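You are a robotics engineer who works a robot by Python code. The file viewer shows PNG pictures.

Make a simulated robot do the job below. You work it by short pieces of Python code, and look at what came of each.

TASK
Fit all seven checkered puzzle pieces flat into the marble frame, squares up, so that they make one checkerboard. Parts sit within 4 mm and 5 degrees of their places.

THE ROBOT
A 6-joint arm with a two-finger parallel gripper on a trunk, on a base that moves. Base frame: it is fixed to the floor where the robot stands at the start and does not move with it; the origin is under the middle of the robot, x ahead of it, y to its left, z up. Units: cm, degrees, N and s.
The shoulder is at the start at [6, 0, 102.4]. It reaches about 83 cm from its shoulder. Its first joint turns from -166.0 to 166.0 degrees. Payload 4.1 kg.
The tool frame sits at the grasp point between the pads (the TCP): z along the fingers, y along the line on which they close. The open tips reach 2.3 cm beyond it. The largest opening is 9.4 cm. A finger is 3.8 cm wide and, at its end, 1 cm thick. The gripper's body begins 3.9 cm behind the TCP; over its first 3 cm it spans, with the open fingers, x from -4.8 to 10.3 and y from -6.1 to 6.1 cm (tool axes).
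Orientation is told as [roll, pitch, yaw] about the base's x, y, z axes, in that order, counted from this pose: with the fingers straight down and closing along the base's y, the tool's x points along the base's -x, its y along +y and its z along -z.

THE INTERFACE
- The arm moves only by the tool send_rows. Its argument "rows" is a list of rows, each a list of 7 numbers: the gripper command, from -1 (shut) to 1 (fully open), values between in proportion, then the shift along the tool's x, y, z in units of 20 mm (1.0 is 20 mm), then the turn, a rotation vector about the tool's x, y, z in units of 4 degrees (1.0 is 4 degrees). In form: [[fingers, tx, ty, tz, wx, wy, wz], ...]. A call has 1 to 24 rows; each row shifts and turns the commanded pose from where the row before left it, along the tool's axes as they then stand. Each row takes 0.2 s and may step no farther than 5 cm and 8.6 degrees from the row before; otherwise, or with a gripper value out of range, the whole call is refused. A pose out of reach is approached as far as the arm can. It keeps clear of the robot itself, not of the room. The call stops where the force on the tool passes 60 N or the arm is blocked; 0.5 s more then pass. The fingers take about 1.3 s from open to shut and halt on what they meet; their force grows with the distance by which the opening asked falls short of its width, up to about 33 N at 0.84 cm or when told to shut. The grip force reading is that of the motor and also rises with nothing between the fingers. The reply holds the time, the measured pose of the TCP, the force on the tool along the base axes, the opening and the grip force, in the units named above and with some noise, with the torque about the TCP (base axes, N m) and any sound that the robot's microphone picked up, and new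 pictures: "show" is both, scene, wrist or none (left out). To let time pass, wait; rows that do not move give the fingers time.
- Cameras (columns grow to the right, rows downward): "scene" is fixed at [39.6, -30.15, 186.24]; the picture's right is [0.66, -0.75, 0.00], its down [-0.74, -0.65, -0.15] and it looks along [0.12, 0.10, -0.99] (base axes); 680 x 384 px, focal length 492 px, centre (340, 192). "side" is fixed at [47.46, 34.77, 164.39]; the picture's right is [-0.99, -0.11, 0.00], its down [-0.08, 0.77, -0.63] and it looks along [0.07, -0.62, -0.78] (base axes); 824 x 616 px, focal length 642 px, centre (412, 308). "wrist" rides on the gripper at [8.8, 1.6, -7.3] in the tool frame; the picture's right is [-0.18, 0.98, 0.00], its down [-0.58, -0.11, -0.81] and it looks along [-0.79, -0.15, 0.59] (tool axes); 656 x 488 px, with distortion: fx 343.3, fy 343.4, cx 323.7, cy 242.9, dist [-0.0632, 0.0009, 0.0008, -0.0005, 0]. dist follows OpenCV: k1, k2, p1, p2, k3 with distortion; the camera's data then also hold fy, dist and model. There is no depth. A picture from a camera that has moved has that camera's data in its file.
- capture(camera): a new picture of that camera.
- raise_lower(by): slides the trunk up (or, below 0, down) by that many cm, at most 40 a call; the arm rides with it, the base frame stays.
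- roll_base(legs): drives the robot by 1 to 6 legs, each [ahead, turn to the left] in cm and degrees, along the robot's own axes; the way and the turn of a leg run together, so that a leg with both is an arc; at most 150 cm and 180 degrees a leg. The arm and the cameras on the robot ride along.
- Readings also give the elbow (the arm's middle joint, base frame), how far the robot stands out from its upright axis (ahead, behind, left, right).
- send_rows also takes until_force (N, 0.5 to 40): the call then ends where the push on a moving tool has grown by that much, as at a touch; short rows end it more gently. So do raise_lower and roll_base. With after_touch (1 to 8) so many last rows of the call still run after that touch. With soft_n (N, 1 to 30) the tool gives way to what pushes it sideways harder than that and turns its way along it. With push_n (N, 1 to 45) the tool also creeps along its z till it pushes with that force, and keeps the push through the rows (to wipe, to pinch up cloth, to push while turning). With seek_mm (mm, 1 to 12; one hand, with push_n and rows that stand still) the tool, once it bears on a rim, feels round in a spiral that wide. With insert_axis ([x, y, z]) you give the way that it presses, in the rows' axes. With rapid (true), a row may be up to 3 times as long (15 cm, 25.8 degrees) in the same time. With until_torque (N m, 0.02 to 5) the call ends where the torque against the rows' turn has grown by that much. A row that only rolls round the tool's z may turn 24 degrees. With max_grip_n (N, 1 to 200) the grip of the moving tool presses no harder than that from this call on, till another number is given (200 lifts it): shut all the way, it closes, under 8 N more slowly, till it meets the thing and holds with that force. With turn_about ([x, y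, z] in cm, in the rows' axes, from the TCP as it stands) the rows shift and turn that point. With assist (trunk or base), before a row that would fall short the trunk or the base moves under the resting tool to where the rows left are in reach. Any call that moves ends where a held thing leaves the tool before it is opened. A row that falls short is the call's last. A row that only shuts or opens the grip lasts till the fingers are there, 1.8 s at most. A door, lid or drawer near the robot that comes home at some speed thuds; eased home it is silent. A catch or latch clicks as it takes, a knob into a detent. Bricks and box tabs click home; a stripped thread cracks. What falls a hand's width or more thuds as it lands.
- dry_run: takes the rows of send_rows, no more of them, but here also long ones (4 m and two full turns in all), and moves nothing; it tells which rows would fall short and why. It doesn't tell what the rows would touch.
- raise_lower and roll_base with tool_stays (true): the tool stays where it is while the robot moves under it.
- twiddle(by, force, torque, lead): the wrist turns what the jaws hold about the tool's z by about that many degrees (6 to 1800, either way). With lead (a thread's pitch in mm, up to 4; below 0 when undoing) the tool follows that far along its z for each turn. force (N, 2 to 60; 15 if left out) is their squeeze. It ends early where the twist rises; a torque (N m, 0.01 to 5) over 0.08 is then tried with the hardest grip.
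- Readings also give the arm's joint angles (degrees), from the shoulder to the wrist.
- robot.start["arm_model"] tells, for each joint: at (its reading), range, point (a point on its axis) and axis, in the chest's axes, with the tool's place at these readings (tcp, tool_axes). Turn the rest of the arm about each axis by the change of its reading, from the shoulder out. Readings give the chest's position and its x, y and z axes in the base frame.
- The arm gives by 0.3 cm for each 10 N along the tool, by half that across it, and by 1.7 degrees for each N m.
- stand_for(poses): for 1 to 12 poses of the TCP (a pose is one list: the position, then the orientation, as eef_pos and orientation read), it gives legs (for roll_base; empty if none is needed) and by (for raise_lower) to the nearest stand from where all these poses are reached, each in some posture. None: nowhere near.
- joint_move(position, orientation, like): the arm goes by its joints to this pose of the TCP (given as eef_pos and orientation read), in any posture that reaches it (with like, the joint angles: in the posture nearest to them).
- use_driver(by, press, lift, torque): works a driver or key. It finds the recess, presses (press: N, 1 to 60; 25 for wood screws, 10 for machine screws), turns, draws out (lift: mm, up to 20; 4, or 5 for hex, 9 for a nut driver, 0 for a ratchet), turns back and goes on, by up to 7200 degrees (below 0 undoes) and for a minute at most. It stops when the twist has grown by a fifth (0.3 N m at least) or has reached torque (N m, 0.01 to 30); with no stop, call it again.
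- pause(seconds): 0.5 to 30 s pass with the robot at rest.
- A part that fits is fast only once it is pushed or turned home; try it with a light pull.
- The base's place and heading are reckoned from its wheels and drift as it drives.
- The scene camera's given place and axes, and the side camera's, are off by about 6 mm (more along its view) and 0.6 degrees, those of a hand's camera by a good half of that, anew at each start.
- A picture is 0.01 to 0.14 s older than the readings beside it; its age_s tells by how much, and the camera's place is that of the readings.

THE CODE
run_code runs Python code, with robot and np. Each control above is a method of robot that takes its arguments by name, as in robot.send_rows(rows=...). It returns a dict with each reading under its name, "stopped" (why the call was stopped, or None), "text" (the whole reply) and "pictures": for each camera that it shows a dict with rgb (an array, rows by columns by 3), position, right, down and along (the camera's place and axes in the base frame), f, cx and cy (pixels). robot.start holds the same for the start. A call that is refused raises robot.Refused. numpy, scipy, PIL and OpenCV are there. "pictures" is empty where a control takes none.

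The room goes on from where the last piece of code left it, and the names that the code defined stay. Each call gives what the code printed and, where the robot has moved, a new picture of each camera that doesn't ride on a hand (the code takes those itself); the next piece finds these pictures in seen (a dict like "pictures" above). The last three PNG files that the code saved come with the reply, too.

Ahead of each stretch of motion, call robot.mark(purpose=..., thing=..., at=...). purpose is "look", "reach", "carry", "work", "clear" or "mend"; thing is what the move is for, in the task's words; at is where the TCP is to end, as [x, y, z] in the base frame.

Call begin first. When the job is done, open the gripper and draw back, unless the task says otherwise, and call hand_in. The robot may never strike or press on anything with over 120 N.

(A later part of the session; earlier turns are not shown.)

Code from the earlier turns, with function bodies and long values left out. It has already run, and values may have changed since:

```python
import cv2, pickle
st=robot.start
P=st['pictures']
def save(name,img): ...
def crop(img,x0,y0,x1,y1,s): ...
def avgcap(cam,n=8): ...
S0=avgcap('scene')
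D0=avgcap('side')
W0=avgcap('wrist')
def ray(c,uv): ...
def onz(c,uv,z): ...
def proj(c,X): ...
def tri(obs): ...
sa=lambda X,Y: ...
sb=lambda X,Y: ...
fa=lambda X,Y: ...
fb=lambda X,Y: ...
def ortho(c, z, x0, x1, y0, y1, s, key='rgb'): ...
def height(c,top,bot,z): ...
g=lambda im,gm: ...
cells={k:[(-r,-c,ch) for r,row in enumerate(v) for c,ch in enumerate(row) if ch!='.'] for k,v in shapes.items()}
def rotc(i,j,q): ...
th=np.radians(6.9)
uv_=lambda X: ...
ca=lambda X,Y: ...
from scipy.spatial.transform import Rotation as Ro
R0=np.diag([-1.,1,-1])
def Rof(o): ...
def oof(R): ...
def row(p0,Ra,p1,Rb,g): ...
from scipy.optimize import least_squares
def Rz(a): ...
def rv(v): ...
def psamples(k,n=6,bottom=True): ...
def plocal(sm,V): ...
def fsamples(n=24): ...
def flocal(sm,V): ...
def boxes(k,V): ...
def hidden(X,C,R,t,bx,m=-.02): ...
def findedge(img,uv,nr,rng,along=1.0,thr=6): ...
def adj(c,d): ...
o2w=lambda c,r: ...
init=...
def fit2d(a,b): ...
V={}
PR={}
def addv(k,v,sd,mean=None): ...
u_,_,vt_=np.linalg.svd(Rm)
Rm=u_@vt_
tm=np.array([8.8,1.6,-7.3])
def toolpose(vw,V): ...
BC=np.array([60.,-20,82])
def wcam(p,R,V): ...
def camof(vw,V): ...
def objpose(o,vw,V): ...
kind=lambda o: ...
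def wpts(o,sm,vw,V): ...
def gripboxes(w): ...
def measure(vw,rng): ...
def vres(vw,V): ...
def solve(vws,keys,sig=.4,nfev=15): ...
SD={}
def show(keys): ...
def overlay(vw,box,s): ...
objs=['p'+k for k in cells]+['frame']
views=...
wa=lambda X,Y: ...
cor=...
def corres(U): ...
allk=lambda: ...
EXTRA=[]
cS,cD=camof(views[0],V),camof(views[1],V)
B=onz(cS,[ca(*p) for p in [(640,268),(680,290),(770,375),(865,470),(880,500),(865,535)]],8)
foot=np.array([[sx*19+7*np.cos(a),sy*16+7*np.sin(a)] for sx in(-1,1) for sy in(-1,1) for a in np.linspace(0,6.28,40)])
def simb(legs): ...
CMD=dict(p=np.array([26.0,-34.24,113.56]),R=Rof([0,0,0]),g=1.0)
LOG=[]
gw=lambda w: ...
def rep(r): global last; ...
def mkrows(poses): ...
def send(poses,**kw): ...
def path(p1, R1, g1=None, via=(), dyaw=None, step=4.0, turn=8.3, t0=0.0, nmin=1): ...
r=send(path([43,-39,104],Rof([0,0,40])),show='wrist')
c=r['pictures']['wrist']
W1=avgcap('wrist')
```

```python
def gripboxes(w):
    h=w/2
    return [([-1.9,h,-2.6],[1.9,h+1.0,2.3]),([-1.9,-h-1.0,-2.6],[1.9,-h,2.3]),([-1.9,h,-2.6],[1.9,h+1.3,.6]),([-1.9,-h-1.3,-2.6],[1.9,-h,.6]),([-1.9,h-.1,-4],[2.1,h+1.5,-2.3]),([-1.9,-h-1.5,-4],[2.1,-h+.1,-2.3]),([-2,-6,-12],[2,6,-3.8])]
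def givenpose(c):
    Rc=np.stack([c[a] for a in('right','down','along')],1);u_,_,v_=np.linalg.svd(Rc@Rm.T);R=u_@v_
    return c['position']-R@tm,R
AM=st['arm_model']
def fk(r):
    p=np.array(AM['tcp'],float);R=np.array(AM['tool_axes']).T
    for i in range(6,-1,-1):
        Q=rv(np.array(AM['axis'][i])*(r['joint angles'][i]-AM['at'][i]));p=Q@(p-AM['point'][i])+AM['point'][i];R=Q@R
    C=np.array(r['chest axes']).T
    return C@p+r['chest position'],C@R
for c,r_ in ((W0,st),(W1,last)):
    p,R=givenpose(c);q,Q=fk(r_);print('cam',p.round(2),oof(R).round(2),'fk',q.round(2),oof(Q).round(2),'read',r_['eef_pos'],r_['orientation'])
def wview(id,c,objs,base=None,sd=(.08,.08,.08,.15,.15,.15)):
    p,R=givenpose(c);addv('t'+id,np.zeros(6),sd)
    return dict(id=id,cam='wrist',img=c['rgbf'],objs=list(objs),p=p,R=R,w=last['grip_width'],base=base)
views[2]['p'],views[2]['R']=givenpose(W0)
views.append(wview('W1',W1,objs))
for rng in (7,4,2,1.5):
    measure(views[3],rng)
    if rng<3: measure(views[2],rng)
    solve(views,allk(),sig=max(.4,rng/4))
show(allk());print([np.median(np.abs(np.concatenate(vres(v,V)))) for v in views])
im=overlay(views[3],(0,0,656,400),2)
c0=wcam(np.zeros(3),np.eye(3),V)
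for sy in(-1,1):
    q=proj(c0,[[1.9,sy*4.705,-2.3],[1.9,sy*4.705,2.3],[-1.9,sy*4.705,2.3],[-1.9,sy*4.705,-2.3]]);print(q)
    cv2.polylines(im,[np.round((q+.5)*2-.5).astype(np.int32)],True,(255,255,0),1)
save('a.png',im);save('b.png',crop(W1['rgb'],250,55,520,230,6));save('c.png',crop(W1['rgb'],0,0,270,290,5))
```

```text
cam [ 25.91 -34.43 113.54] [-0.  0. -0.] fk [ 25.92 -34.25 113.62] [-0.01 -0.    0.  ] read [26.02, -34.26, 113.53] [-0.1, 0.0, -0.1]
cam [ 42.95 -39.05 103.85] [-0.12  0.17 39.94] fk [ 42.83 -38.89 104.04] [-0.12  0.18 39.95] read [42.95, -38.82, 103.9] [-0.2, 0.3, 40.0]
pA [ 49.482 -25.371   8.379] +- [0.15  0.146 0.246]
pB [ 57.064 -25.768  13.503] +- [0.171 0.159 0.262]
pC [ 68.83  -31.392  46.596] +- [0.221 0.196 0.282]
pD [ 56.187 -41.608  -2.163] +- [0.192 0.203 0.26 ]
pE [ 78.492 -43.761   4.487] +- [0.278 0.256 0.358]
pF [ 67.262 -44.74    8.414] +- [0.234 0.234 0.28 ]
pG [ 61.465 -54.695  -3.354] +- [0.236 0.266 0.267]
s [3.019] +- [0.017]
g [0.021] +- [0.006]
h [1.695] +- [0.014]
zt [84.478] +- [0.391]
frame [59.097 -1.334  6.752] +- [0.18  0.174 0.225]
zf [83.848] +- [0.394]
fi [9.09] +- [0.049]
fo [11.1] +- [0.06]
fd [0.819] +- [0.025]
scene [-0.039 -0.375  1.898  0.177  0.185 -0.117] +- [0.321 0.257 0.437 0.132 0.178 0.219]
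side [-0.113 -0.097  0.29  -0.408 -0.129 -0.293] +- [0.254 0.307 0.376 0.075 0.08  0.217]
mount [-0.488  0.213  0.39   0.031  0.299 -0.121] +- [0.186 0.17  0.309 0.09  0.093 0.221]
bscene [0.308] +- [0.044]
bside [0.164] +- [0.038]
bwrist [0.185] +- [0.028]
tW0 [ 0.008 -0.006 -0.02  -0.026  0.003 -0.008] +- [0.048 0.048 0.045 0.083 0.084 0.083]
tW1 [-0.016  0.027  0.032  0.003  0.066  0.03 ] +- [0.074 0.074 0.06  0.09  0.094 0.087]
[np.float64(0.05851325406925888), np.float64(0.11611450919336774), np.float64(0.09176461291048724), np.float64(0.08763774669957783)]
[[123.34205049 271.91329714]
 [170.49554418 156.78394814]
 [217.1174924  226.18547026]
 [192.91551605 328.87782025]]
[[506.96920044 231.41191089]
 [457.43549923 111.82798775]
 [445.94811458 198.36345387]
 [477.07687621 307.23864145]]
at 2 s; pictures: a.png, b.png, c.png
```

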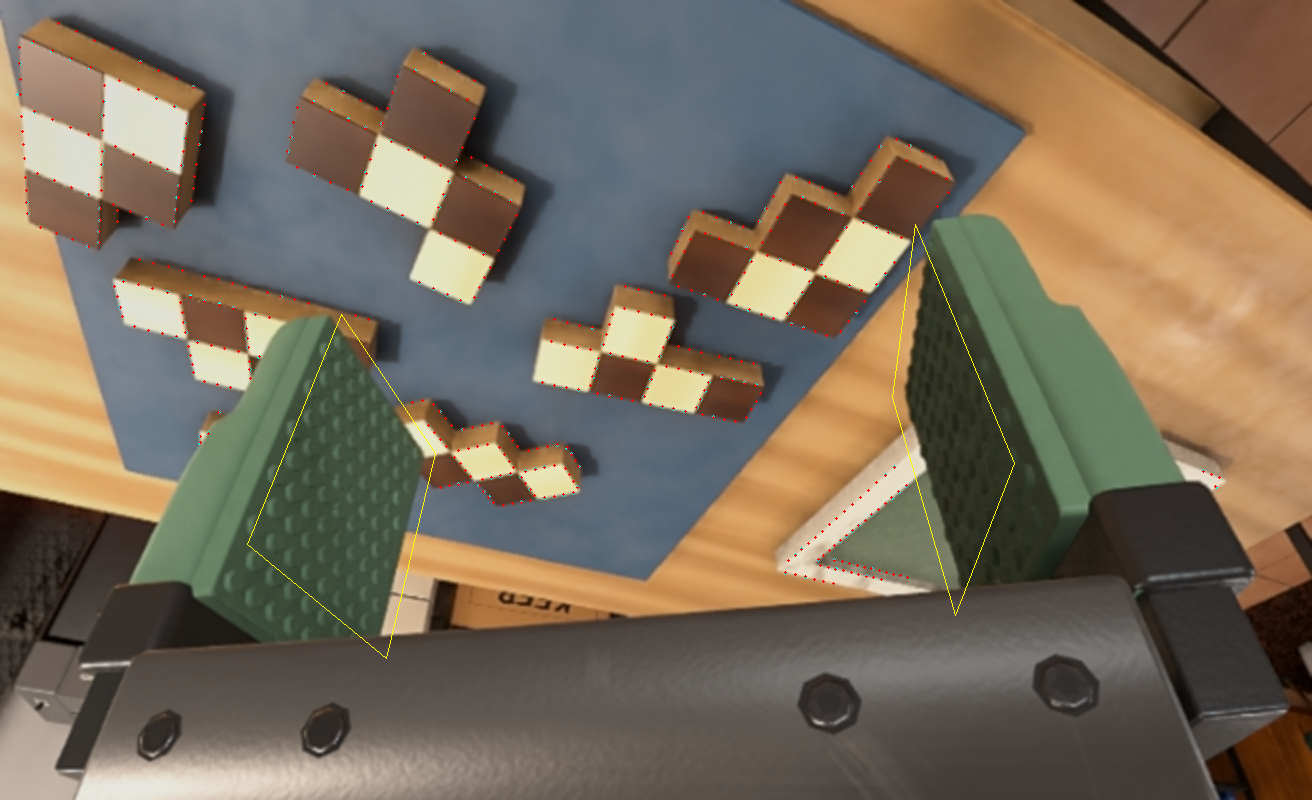

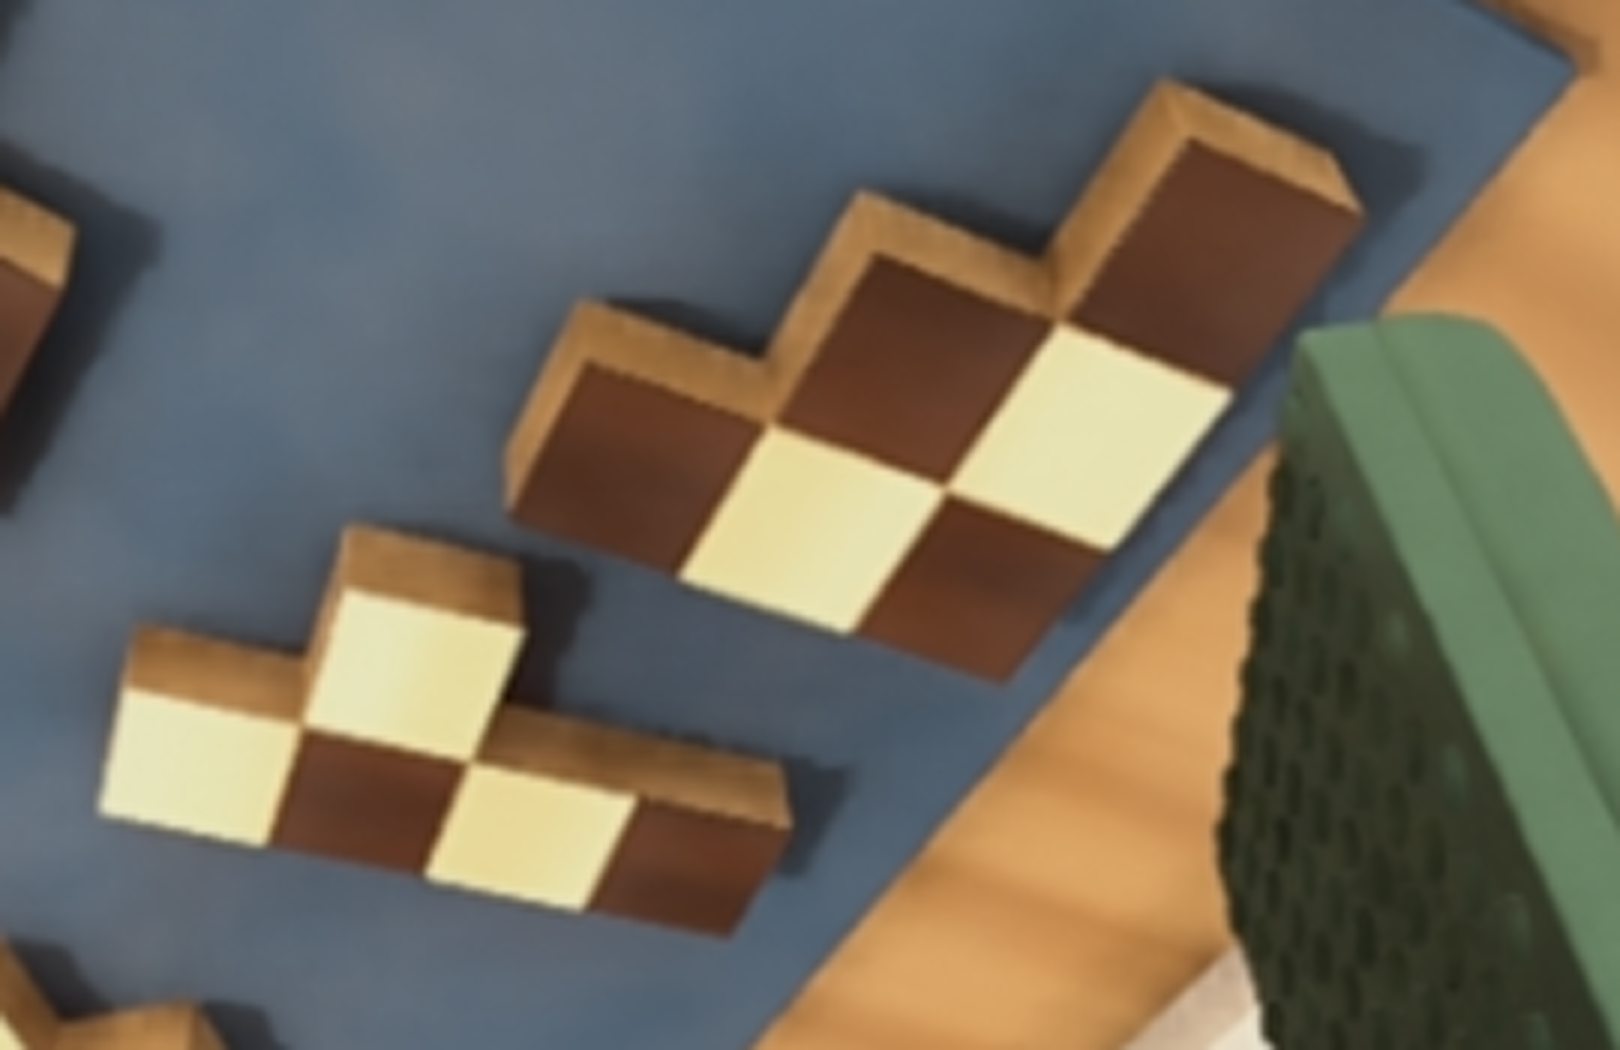

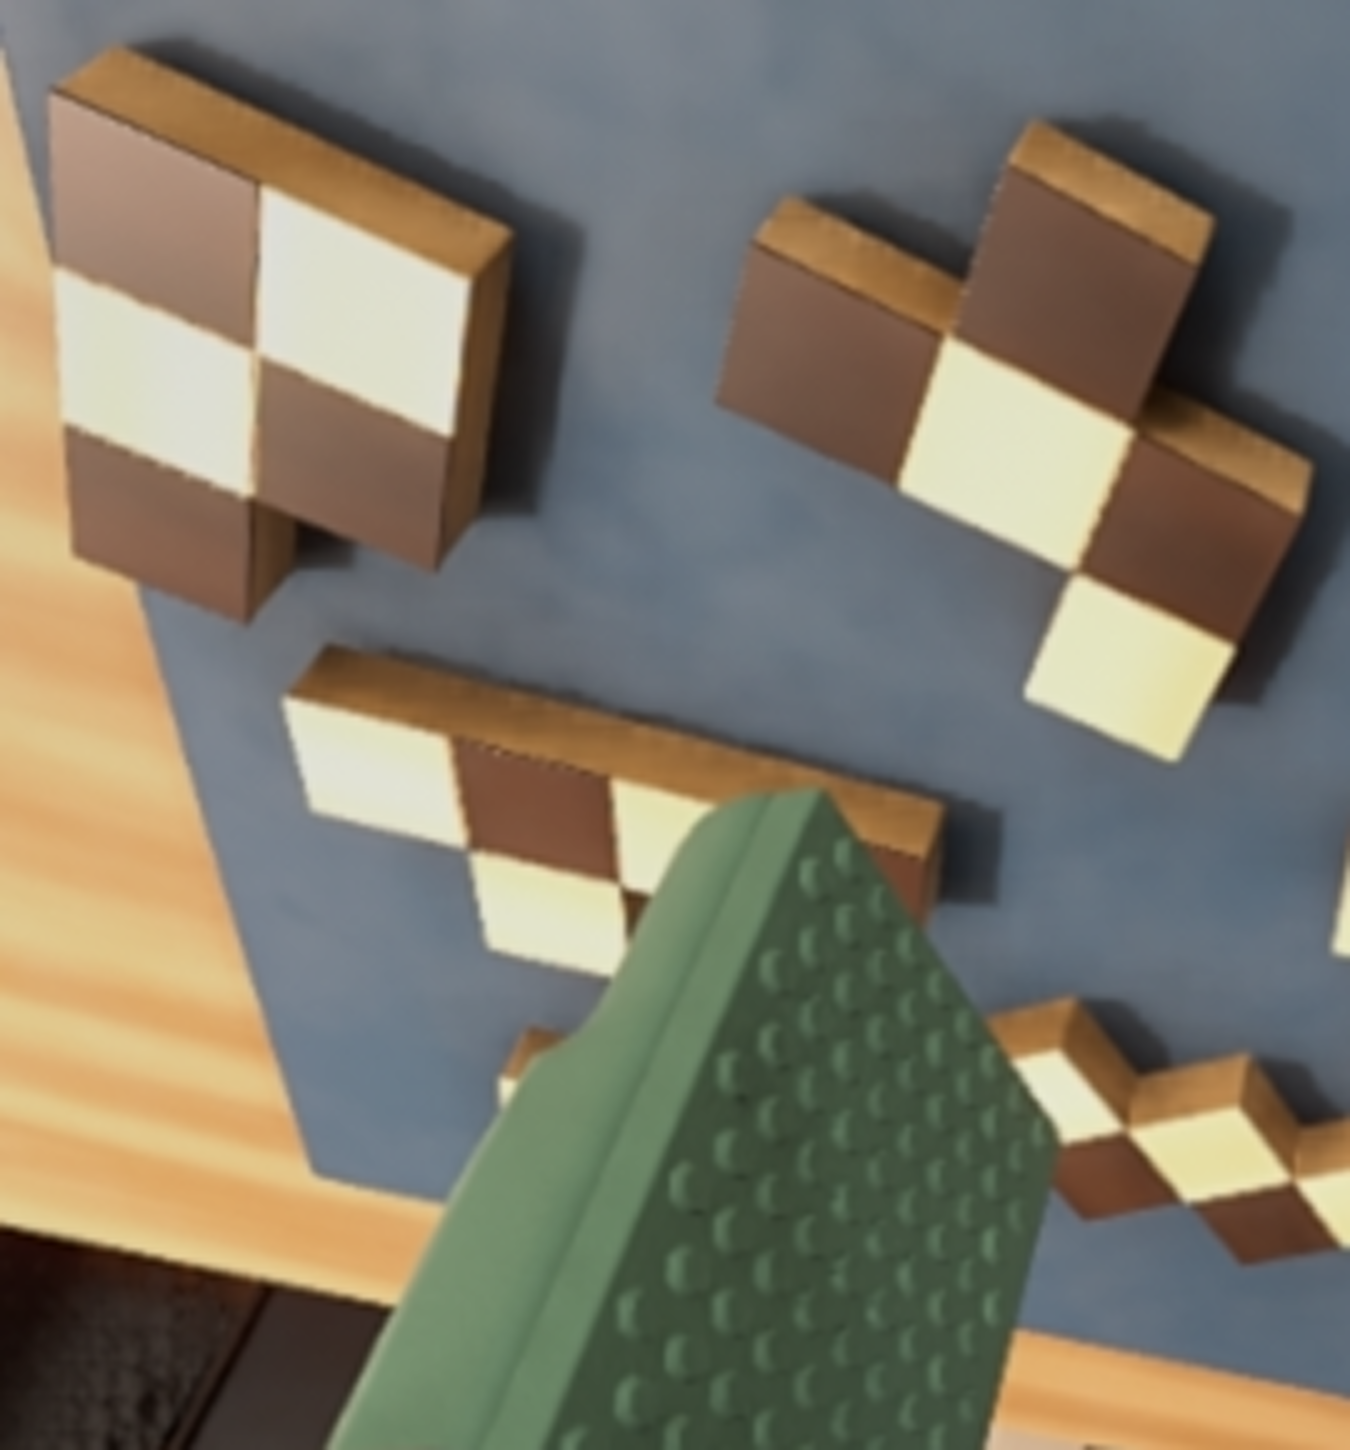

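```python
addv('fing',[1.9,0.02,2.3,-2.6],[.04,.05,.04,.5])
fpx=np.array([(164.0,157.6),(211.2,228.2),(105.8,298.8),(465.9,111.3),(454,196.3),(528.8,259.8)])
def fingres(U):
    a,dy,z1,z0=U['fing'];h=4.705+dy
    X=[[a,-h,z1],[-a,-h,z1],[a,-h,z0],[a,h,z1],[-a,h,z1],[a,h,z0]]
    return ((proj(wcam(np.zeros(3),np.eye(3),U),X)-fpx)/np.array([[1,1],[1,1.5],[1,1],[1,1],[1.5,3],[1,1]])).ravel()
EXTRA=[fingres];solve(views,allk());show(['s','g','h','zt','zf','fi','fo','mount','fing','tW0','tW1']);print(fingres(V).round(1))
print('chess table',uv_(onz(cD,[(690,0),(762,105),(823,195)],72)),uv_(onz(cD,[(645,155),(755,441)],0)))
```

```text
s [3.014] +- [0.012]
g [0.021] +- [0.006]
h [1.692] +- [0.012]
zt [84.266] +- [0.148]
zf [83.636] +- [0.152]
fi [9.078] +- [0.035]
fo [11.087] +- [0.043]
mount [-0.694  0.147  0.674  0.034  0.267 -0.25 ] +- [0.067 0.035 0.09  0.081 0.091 0.15 ]
fing [ 1.864  0.088  2.297 -2.889] +- [0.026 0.041 0.04  0.067]
tW0 [ 0.007  0.015 -0.024 -0.01   0.02   0.007] +- [0.046 0.046 0.044 0.077 0.082 0.081]
tW1 [-0.017 -0.026  0.047 -0.018  0.07   0.03 ] +- [0.064 0.063 0.056 0.086 0.09  0.085]
[ 0.2  0.5  1.  -0.4 -0.5 -0.3 -0.6  0.3 -1.5  0.9  0.7 -0.2]
chess table [[ -37.8 -168.4   72. ]
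 [ -39.5 -112.    72. ]
 [ -40.4  -77.7   72. ]] [[ -48.6 -186.4    0. ]
 [ -47.6  -56.     0. ]]
at 2 s; pictures: none, as the robot has not moved
```

```python
robot.mark(purpose='reach',thing='first checkered puzzle piece',at=[43,-39,104])
r=robot.roll_base(legs=[[-7,-82],[27,0],[9,88.8],[2.0,0]],tool_stays=True)
rep(r)
W2=avgcap('wrist');p,R=givenpose(W2);q,Q=fk(r);print(p,oof(R),q,oof(Q));save('a.png',W2['rgb'])
```

```text
cmd [ 43. -39. 104.] [ 0.  0. 40.]
t: 32.4
eef_pos: [44.45, -38.47, 104.06]
orientation: [-0.1, -0.2, 39.8]
wrist_force: [0.3, 0.0, -0.2]
moment: [0.02, -0.01, 0.0]
grip_width: 9.41
grasp_force: 0.0
joint angles: [33.1, -6.0, 0.0, 123.2, 0.2, 62.7, -64.9]
elbow: [15.8, -25.25, 134.09]
trunk travel left (down, up): [-45.4, 13.6]
robot x, y, heading: [9.61, -26.04, 8.1]
stands out: [38.0, 25.5, 26.8, 26.8]
chest position: [9.45, -25.89, 102.47]
chest axes: [[0.9899, 0.1418, 0.0004], [-0.1418, 0.9899, 0.0], [-0.0004, 0.0, 1.0]]
[ 44.44325298 -38.63951838 104.00427706] [-0.05771878 -0.21232973 39.76439121] [ 44.4091447  -38.47860672 104.04333254] [-0.03394757 -0.22171243 39.86221798]
at 32 s; pictures: scene, side, a.png
```

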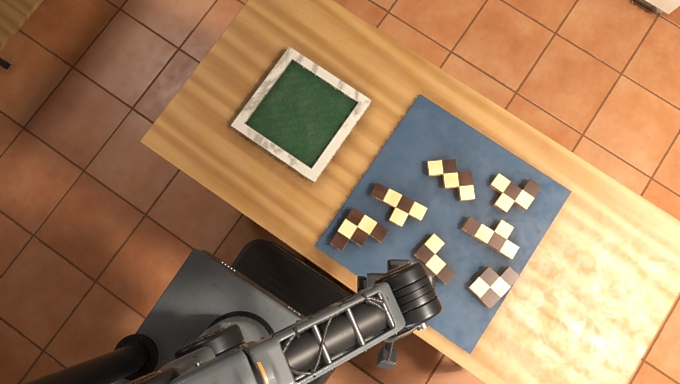

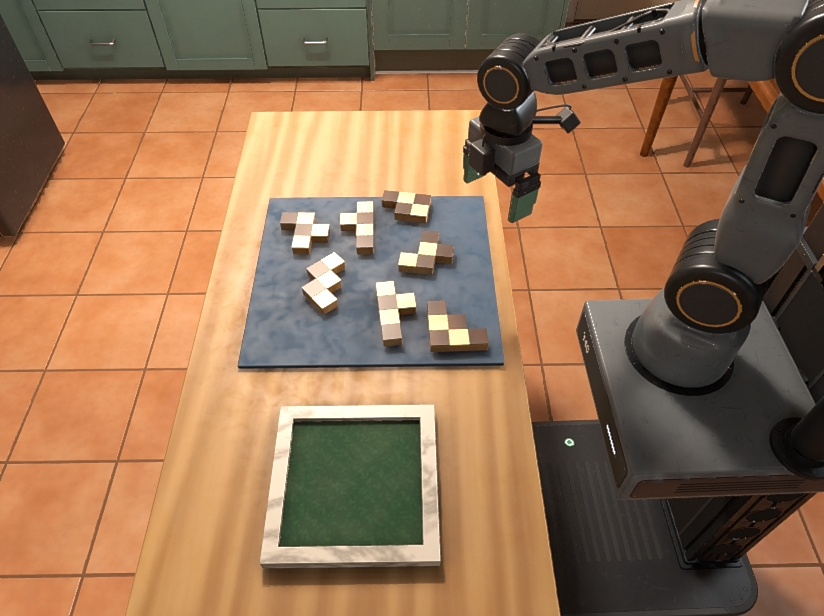

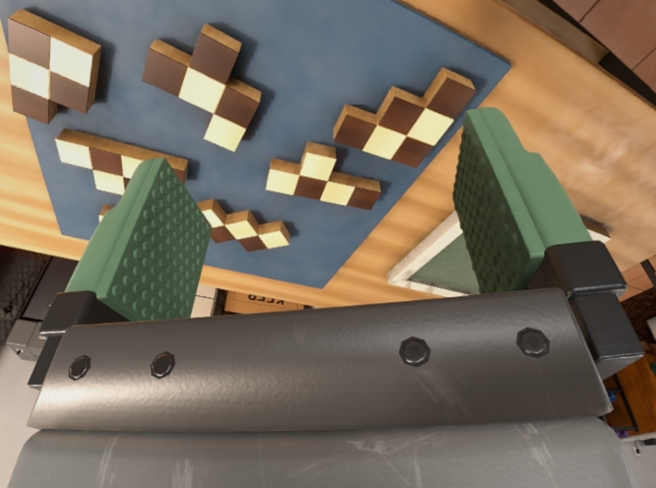

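```python
addv('base',[-1.5,-.4,0,0,0,0],[3,3,.05,.05,.05,3])
views.append(wview('W2',W2,objs,'base'))
for rng in (6,3,1.5):
    measure(views[-1],rng);solve(views[-1:],['base','tW2'],sig=max(.4,rng/4))
solve(views,allk());show(['base','tW2','tW1','mount','zt','s','fi','g']);print([np.median(np.abs(np.concatenate(vres(v,V)))) for v in views])
def w2r(p,R):
    b=V['base'];Rb=rv(b[3:]);return Rb.T@(np.array(p)-BC-b[:3])+BC,Rb.T@R
def r2w(p,R):
    b=V['base'];Rb=rv(b[3:]);return Rb@(np.array(p)-BC)+BC+b[:3],Rb@R
s=V['s'][0]
# grasp: local x,y (cm), local yaw, width in cells, depth
GR={'F':(-s,-2.1,90,1,.65)}
def grasp(k,up=0):
    x,y,a,n,dep=GR[k];R,t=objpose('p'+k,None,V)
    return t+R@[x,y,2.3-dep+up],R@Rz(a)@R0
CMD['p'],CMD['R']=givenpose(W2);CMD['R']=Rof([0,0,oof(CMD['R'])[2]])
p,R=w2r(*grasp('F',3.0));print(p,oof(R))
ps=path(p,R,gw(4.8),via=[p+[-2,.7,7]])
print(len(ps),robot.dry_run(rows=mkrows(ps))['text'])
robot.mark(purpose='reach',thing='first checkered puzzle piece',at=w2r(*grasp('F'))[0].round(1).tolist())
r=send(ps)
W3=avgcap('wrist');p,R=givenpose(W3);print(p,oof(R));save('a.png',crop(W3['rgb'],0,0,656,400,2))
```

```text
base [-1.695 -0.412 -0.02   0.01   0.008  0.306] +- [0.118 0.114 0.045 0.048 0.048 0.173]
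tW2 [-0.    -0.    -0.051  0.036  0.123  0.001] +- [0.08  0.08  0.056 0.084 0.087 0.15 ]
tW1 [-0.023 -0.02   0.071 -0.033  0.044  0.026] +- [0.063 0.062 0.049 0.076 0.081 0.085]
mount [-0.699  0.143  0.673  0.013  0.286 -0.256] +- [0.067 0.035 0.09  0.073 0.082 0.149]
zt [84.302] +- [0.141]
s [3.013] +- [0.011]
fi [9.072] +- [0.034]
g [0.021] +- [0.004]
[np.float64(0.0573381139477732), np.float64(0.11515205770589457), np.float64(0.08812985400546036), np.float64(0.08567273222307589), np.float64(0.09624128457883044)]
[ 66.28465359 -46.77290413  88.97746368] [-0.00659272  0.01158402 98.25167489]
13 every row is in reach
cmd [ 66.28 -46.77  88.98] [-0.01  0.01 98.25]
t: 35.3
eef_pos: [66.39, -46.6, 89.07]
orientation: [0.0, -0.3, 98.4]
wrist_force: [-0.3, -0.5, 0.8]
moment: [-0.02, 0.01, 0.0]
grip_width: 4.97
grasp_force: 0.1
joint angles: [31.2, 45.6, 0.0, 76.7, 0.3, 57.7, -121.6]
elbow: [38.53, -34.67, 121.52]
joints allow a turn about the tool's z of: [290.0, -50.0]
trunk travel left (down, up): [-45.4, 13.6]
robot x, y, heading: [9.6, -26.04, 8.1]
stands out: [58.7, 25.5, 26.8, 40.2]
chest position: [9.48, -25.89, 102.47]
chest axes: [[0.99, 0.1414, -0.0001], [-0.1414, 0.99, 0.0], [0.0001, 0.0, 1.0]]
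[ 66.19774415 -46.89957713  88.9482604 ] [ 0.01233848 -0.25089638 98.35751349]
at 35 s; pictures: scene, side, a.png
```

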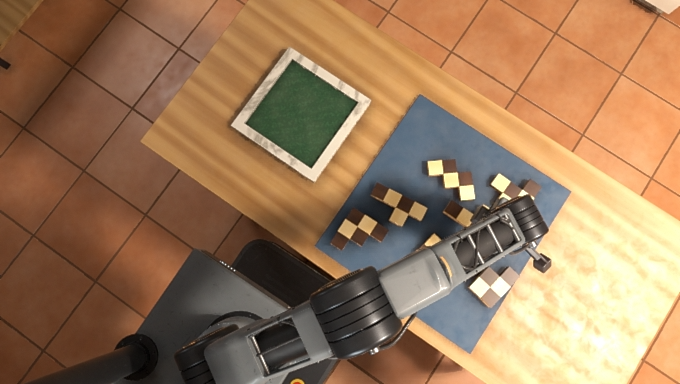

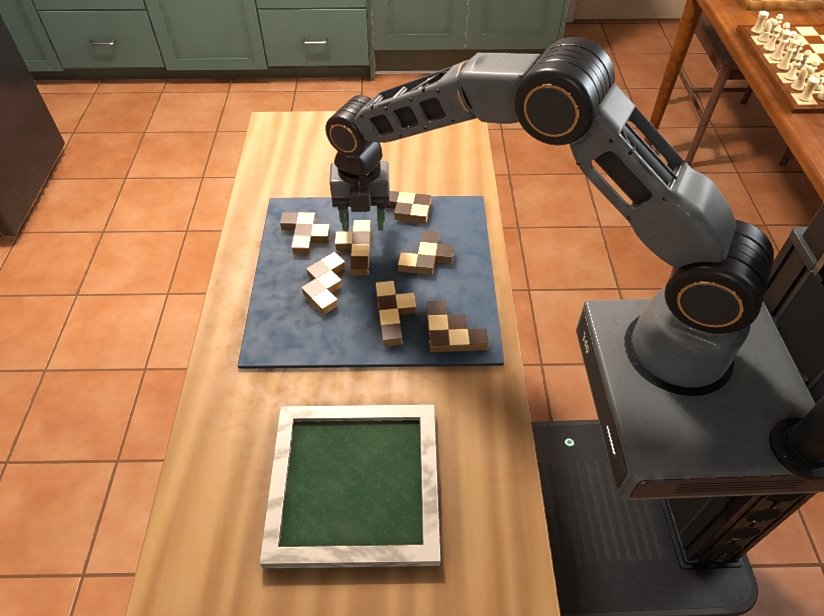

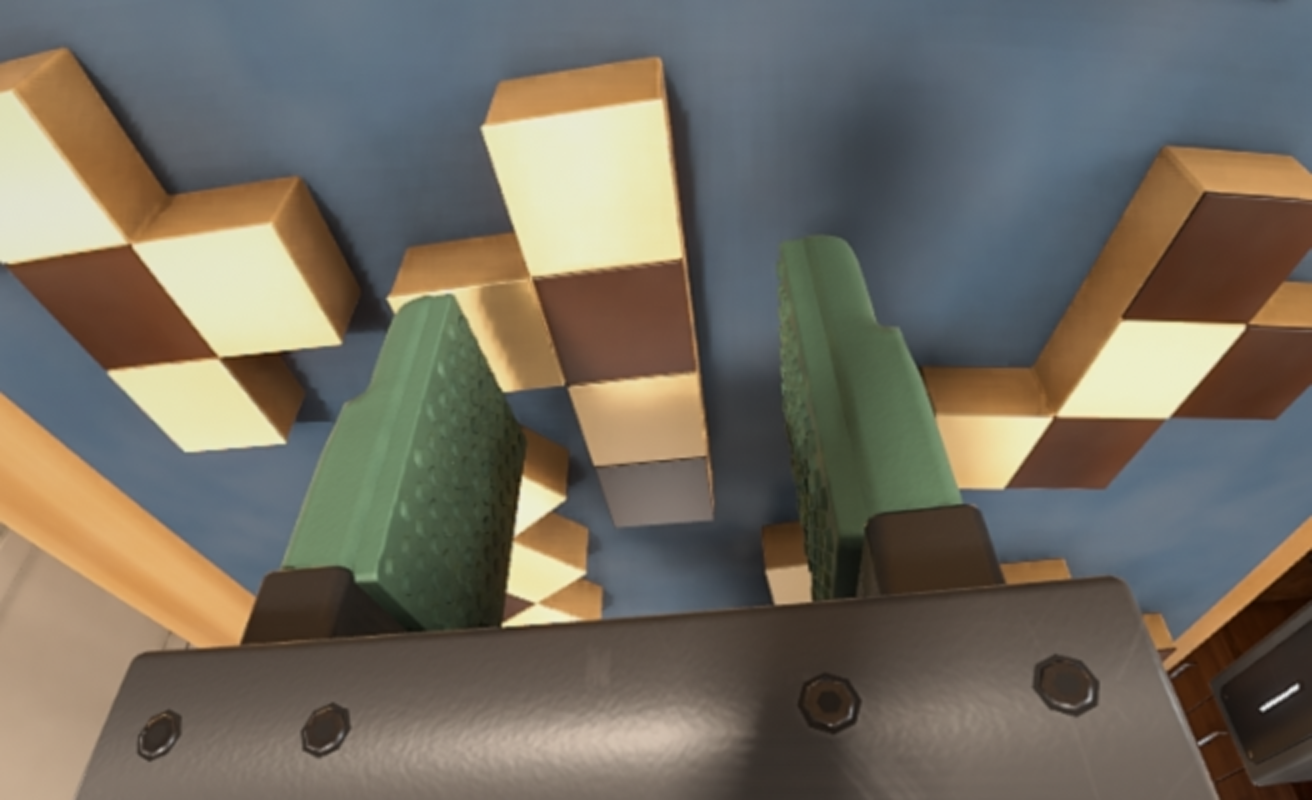

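```python
S1=avgcap('scene',4);D1=avgcap('side',4)
views.append(wview('W3',W3,[o for o in objs if o!='pF']+['pF2'],'base'))
c=camof(views[-1],V)
Q=onz(c,(np.array([(484,125),(664,98),(714,518),(614,526),(566,385),(533,278)])+.5)/2-.5,V['zt'][0])
L=np.array([(-.5,-3.5),(-1.5,-3.5),(-1.5,.5),(-.5,.5),(-.5,-1.5),(-.5,-2.5)])*s
addv('pF2',fit2d(L,Q[:,:2]),[5,5,20]);print(V['pF2'],V['pF'])
for rng in (9,5,3,2):
    measure(views[-1],rng);solve(views[-1:],['tW3','pF2'],sig=max(.4,rng/4))
solve(views,allk());measure(views[-1],2);solve(views,allk());show(allk());print([np.median(np.abs(np.concatenate(vres(v,V)))) for v in views])
save('a.png',overlay(views[-1],(0,0,656,340),2))
df=lambda a,b:np.clip(128+(a-b),0,255).astype(np.uint8)
save('b.png',crop(df(D1['rgbf'],D0['rgbf']),230,160,530,590,3))
save('c.png',crop(W3['rgb'],180,10,380,280,5))
```

```text
[ 67.35230594 -39.67965142   6.28715971] [ 67.4002706  -44.62718322   8.55731617]
pA [ 49.55  -25.406   8.412] +- [0.083 0.071 0.167]
pB [ 57.095 -25.794  13.573] +- [0.095 0.083 0.179]
pC [ 68.816 -31.382  46.65 ] +- [0.116 0.104 0.192]
pD [ 56.235 -41.557  -2.176] +- [0.095 0.079 0.162]
pE [ 78.45  -43.675   4.466] +- [0.139 0.127 0.174]
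pF [ 67.261 -44.662   8.47 ] +- [0.118 0.103 0.205]
pG [ 61.499 -54.572  -3.291] +- [0.116 0.101 0.186]
s [3.004] +- [0.008]
g [0.019] +- [0.003]
h [1.68] +- [0.007]
zt [84.405] +- [0.102]
frame [59.109 -1.47   6.794] +- [0.122 0.122 0.152]
zf [83.769] +- [0.105]
fi [9.05] +- [0.025]
fo [11.056] +- [0.03]
fd [0.809] +- [0.021]
scene [-0.013 -0.451  1.306  0.21   0.131 -0.068] +- [0.3   0.219 0.241 0.119 0.166 0.144]
side [-0.06  -0.438 -0.085 -0.372 -0.115 -0.251] +- [0.21  0.195 0.223 0.066 0.074 0.143]
mount [-0.692  0.162  0.661  0.031  0.289 -0.157] +- [0.063 0.032 0.085 0.067 0.072 0.134]
bscene [0.307] +- [0.044]
bside [0.158] +- [0.036]
bwrist [0.178] +- [0.022]
tW0 [ 0.025  0.011 -0.018 -0.017 -0.013  0.017] +- [0.044 0.045 0.042 0.066 0.071 0.08 ]
tW1 [-0.061 -0.011  0.087 -0.019  0.042  0.03 ] +- [0.055 0.058 0.044 0.071 0.076 0.085]
fing [ 1.864  0.094  2.296 -2.897] +- [0.026 0.039 0.04  0.065]
base [-1.684 -0.349 -0.02   0.014  0.002  0.327] +- [0.108 0.1   0.043 0.046 0.046 0.131]
tW2 [-0.054 -0.044 -0.032  0.043  0.125 -0.02 ] +- [0.068 0.066 0.047 0.076 0.081 0.104]
tW3 [ 0.054  0.044 -0.021 -0.028 -0.038 -0.065] +- [0.068 0.066 0.057 0.085 0.079 0.104]
pF2 [ 67.408 -39.684   6.512] +- [0.114 0.101 0.169]
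[np.float64(0.05911314886118771), np.float64(0.1147987066467604), np.float64(0.0921277911756768), np.float64(0.08767481946022493), np.float64(0.09788459405501375), np.float64(0.1375700162562956)]
at 35 s; pictures: a.png, b.png, c.png
```

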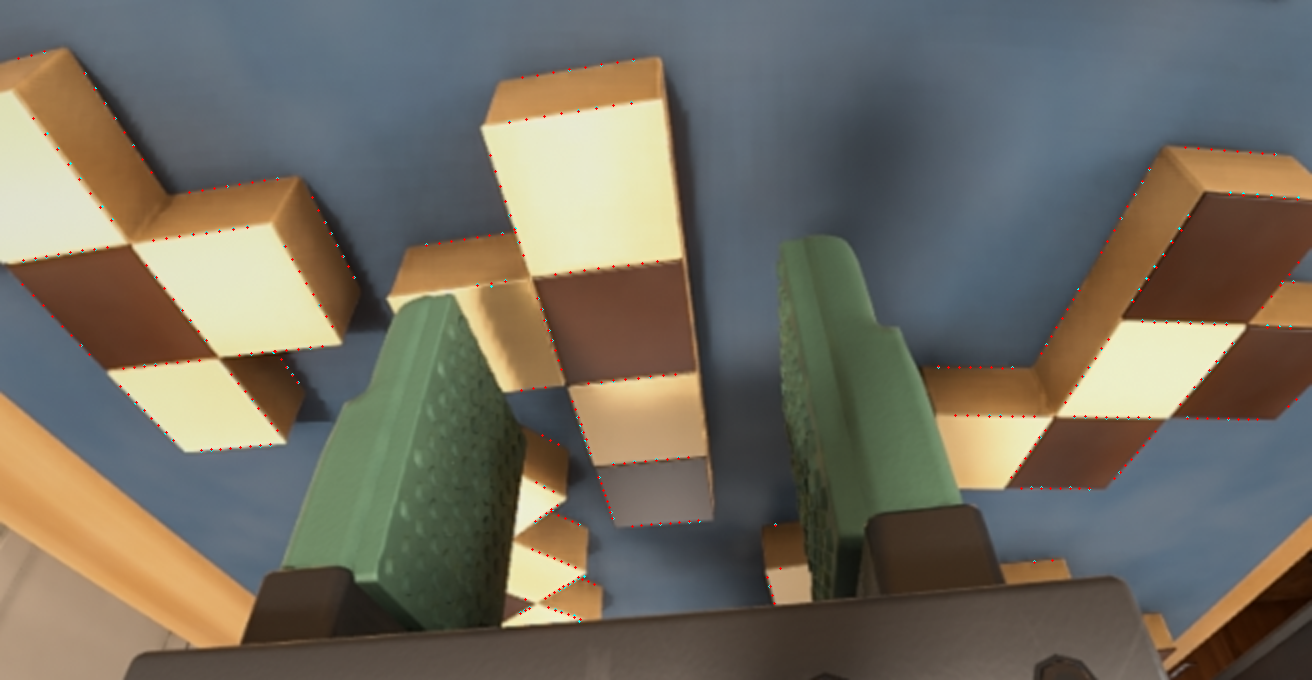

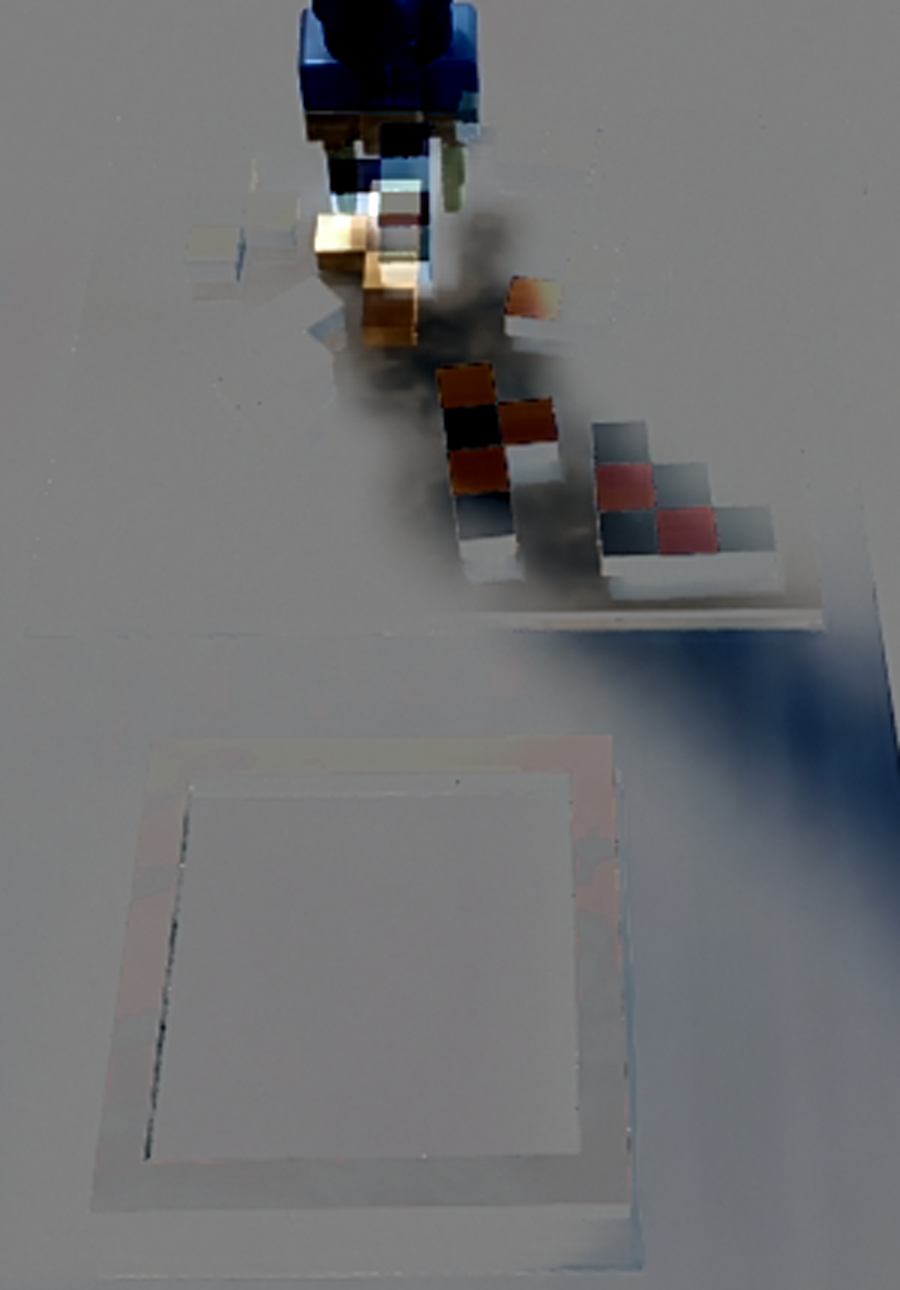

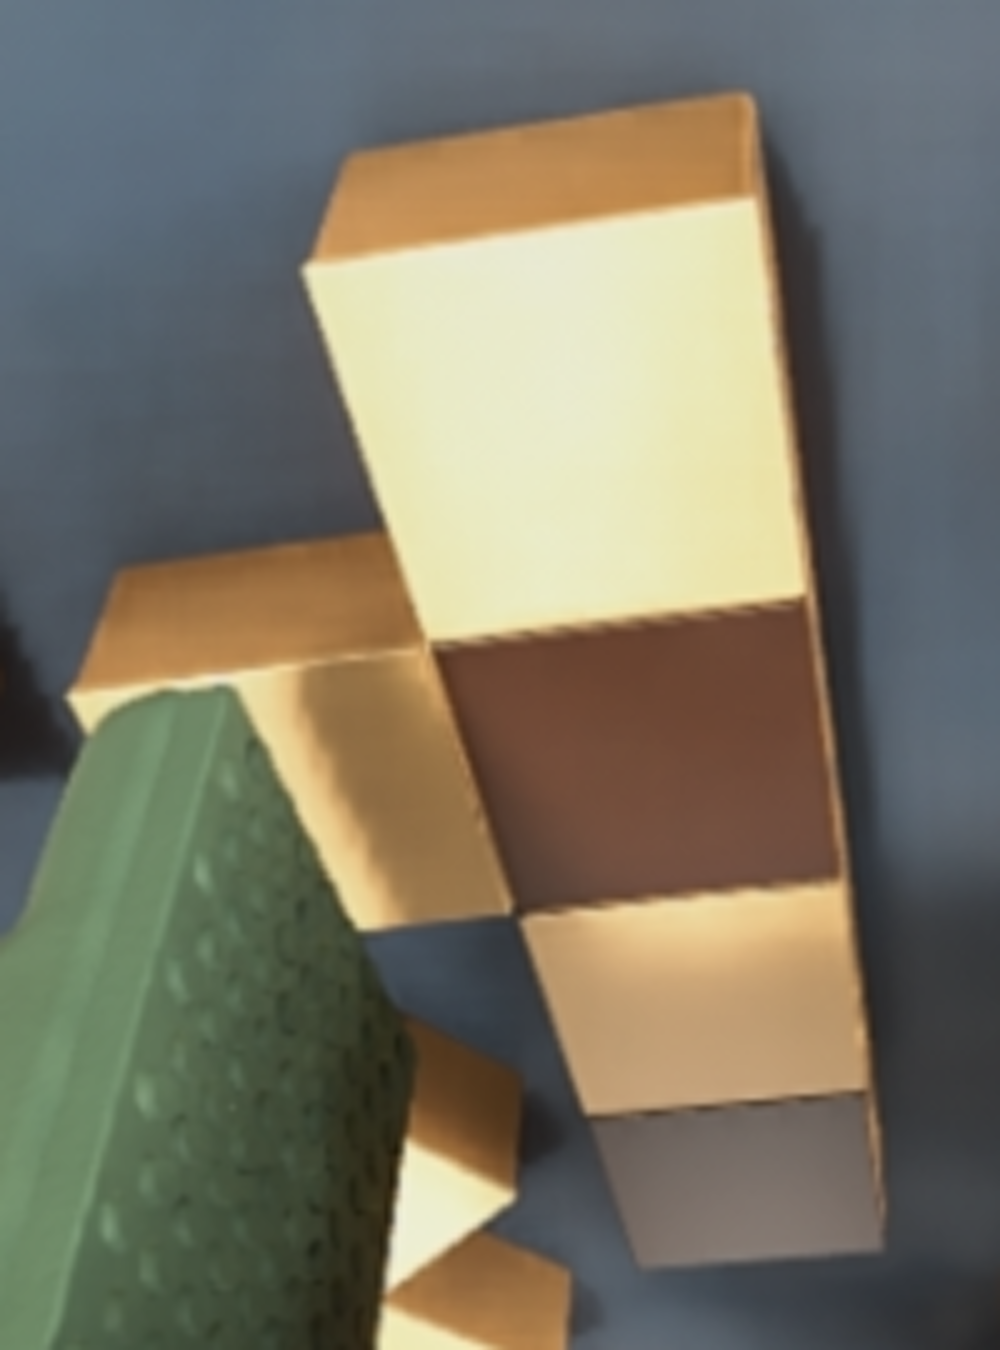

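```python
s=V['s'][0]
ON={k:'p'+k for k in cells};ON['F']='pF2'
def grasp(k,up=0):
    x,y,a,n,dep=GR[k];R,t=objpose(ON[k],None,V)
    return t+R@[x,y,2.3-dep+up],R@Rz(a)@R0
def sync(vw=None):
    CMD['p'],CMD['R']=toolpose(vw,V) if vw else r2w(*givenpose(robot.capture(camera='wrist')['pictures']['wrist']))
def rep(r):
    global last
    last=r;p,R=r2w(*givenpose(robot.capture(camera='wrist')['pictures']['wrist']))
    LOG.append((CMD['p'].copy(),CMD['R'].copy(),p,R,{k:v for k,v in r.items() if k!='pictures'}))
    print('cmd',CMD['p'].round(2),oof(CMD['R']).round(2),'got',p.round(2),oof(R).round(2))
    print('  '+' | '.join(l for l in r['text'].split('\n') if not l.startswith(('elbow','trunk','robot x','stands','chest','eef','orient'))))
def fclear(k,w):
    p,R=grasp(k);pts=np.array([[x,sy*y,0] for x in np.linspace(-1.9,1.9,20) for y in np.linspace(w/2,w/2+1.05,6) for sy in(-1,1)])@R.T+p;o={}
    for k2,ob in ON.items():
        if ob[0]!='p': continue
        R2,t=objpose(ob,None,V);l=((pts-t)@R2)[:,:2]
        d=min(np.linalg.norm(np.maximum(np.abs(l-[i*s,j*s])-s/2,0),axis=1).min() for i,j,_ in cells[k2])
        if d<3:o[k2]=round(float(d),2)
    return o
def mark(purpose,thing,p): robot.mark(purpose=purpose,thing=thing,at=w2r(p,np.eye(3))[0].round(1).tolist())
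print('long end',fclear('F',4.4))
GR['F']=(-s,-2.5*s-.4-1.9,90,1,.65);print('short end',fclear('F',5))
sync(views[-1]);p,R=grasp('F');print(CMD['p'],p,oof(R))
mark('reach','first checkered puzzle piece',p)
r=send(path(p,R,via=[p+[0,0,2.5],p+[0,0,1.5]],step=1.2))
W4=avgcap('wrist');views.append(wview('W4',W4,list(ON.values())+['frame'],'base'))
def track(vw,keys,rngs=(8,4,2,2)):
    for rng in rngs:
        measure(vw,rng);solve([vw],keys,sig=max(.4,rng/4))
    print(vw['id'],{o[0]:(len(x),round(float(np.median(np.abs(x))),2)) for o,x in zip(vw['obs'],vres(vw,V))})
track(views[-1],['tW4']);q,Q=toolpose(views[-1],V);print(V['tW4'].round(3),q-p,oof(Q)-oof(R))
save('a.png',overlay(views[-1],(0,0,656,340),2))
```

```text
long end {'C': 0.0, 'F': 0.51}
short end {'E': 2.31, 'F': 0.4, 'G': 2.33}
[ 64.72145184 -47.1700699   88.90038521] [ 65.53630569 -49.76979596  86.0553894 ] [ 0.         0.        96.5116084]
cmd [ 65.54 -49.77  86.06] [ 0.    0.   96.51] got [ 65.51 -49.67  86.14] [-0.18  0.06 96.65]
  t: 36.9 | wrist_force: [-0.3, 0.4, -0.6] | moment: [0.01, 0.0, -0.03] | grip_width: 4.97 | grasp_force: 0.1 | joint angles: [33.2, 51.6, 0.0, 71.1, 0.1, 57.1, -121.5] | joints allow a turn about the tool's z of: [290.0, -50.0]
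W4 {'pC': (8, 0.18), 'pD': (80, 0.13), 'pE': (92, 0.11), 'pF2': (75, 0.16), 'pG': (25, 0.2)}
[ 0.077 -0.159 -0.094  0.033 -0.056 -0.06 ] [ 0.04948723 -0.06227201 -0.01350937] [-0.23645096  0.0359345   0.07923377]
at 37 s; pictures: scene, side, a.png
```

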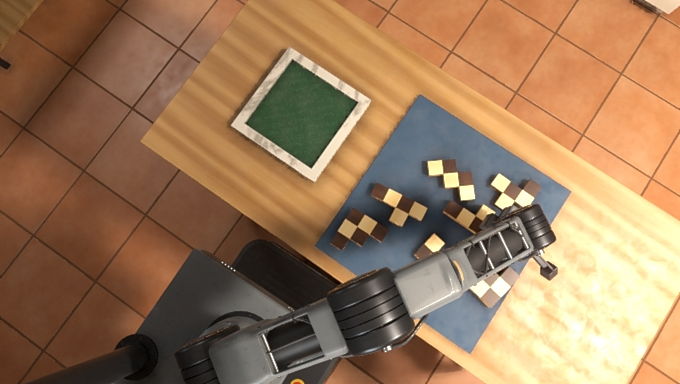

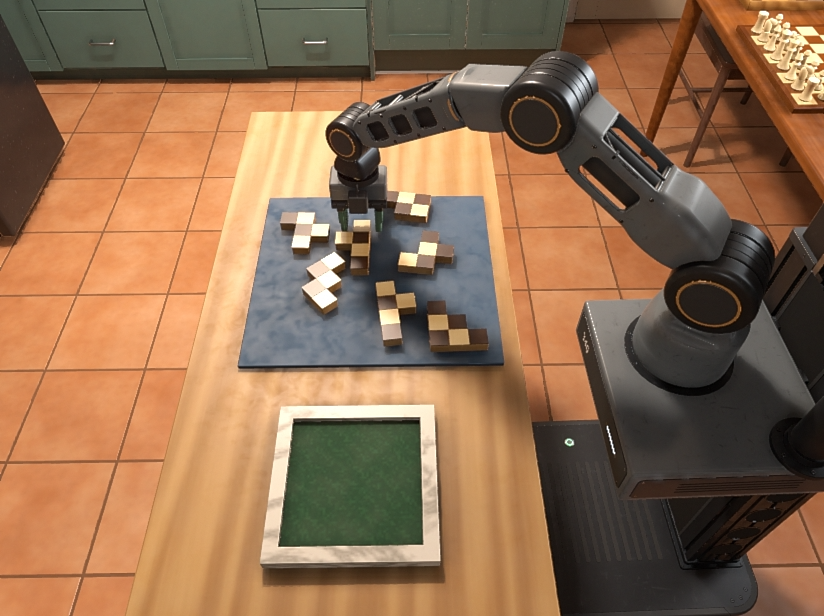

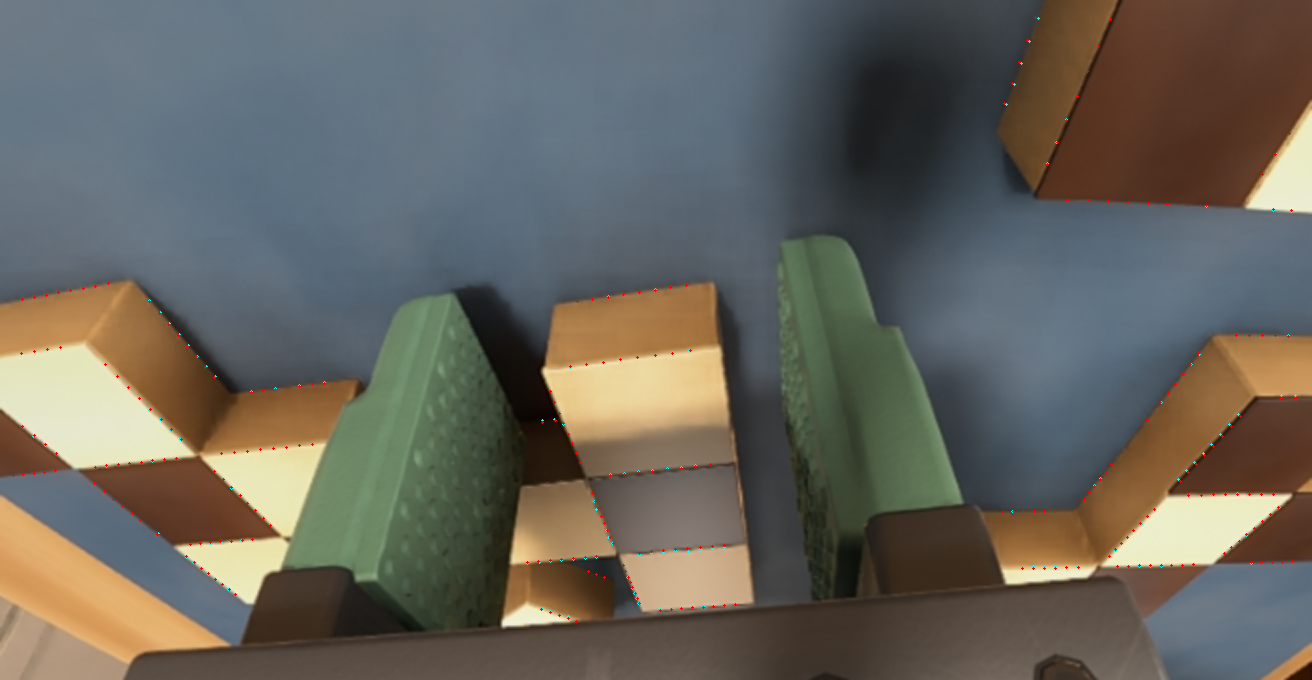

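```python
def grip(g,n=1,**kw):
    return send([(CMD['p'],CMD['R'],g)]*n,**kw)
NV=[4]
def look(n=6,sd=(.12,.12,.1,.15,.15,.2)):
    NV[0]+=1;c=avgcap('wrist',n);vw=wview('W%d'%NV[0],c,list(ON.values())+['frame'],'base',sd);views.append(vw);return vw
def inhand(k):
    x,y,a,n,dep=GR[k];t=Rz(-a)@[-x,-y,0]
    addv('h'+k,[t[0],t[1],-a,dep-2.3,0,0],[.3,.15,1,.3,1.5,2]);ON[k]='h'+k
sync();r=grip(-1)
inhand('F');vw=look();V['t'+vw['id']]=V['tW4'].copy();track(vw,['t'+vw['id'],'hF']);show(['hF','t'+vw['id']]);print(PR['hF'][0])
save('a.png',overlay(vw,(100,40,556,340),3))
```

```text
cmd [ 65.51 -49.67  86.14] [-0.18  0.06 96.65] got [ 65.5  -49.68  86.14] [-0.21  0.09 96.66]
  t: 37.9 | wrist_force: [-0.1, -0.2, -0.1] | mean force: [-0.25, -0.11, 0.09] | moment: [0.01, 0.01, -0.02] | grip_width: 2.83 | grasp_force: 32.9 | joint angles: [33.2, 51.6, 0.0, 71.1, 0.1, 57.1, -121.5] | joints allow a turn about the tool's z of: [290.0, -50.0]
W5 {'pC': (3, 0.16), 'pD': (94, 0.16), 'pE': (114, 0.12), 'hF': (52, 0.16), 'pG': (25, 0.15)}
hF [  9.897  -2.998 -89.913  -1.656   0.126  -0.057] +- [0.047 0.026 0.305 0.035 0.63  0.235]
tW5 [ 0.075 -0.155 -0.096  0.037 -0.055 -0.058] +- [0.008 0.005 0.005 0.056 0.03  0.033]
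[  9.80889631  -3.00355852 -90.          -1.65         0.           0.        ]
at 38 s; pictures: scene, side, a.png
```

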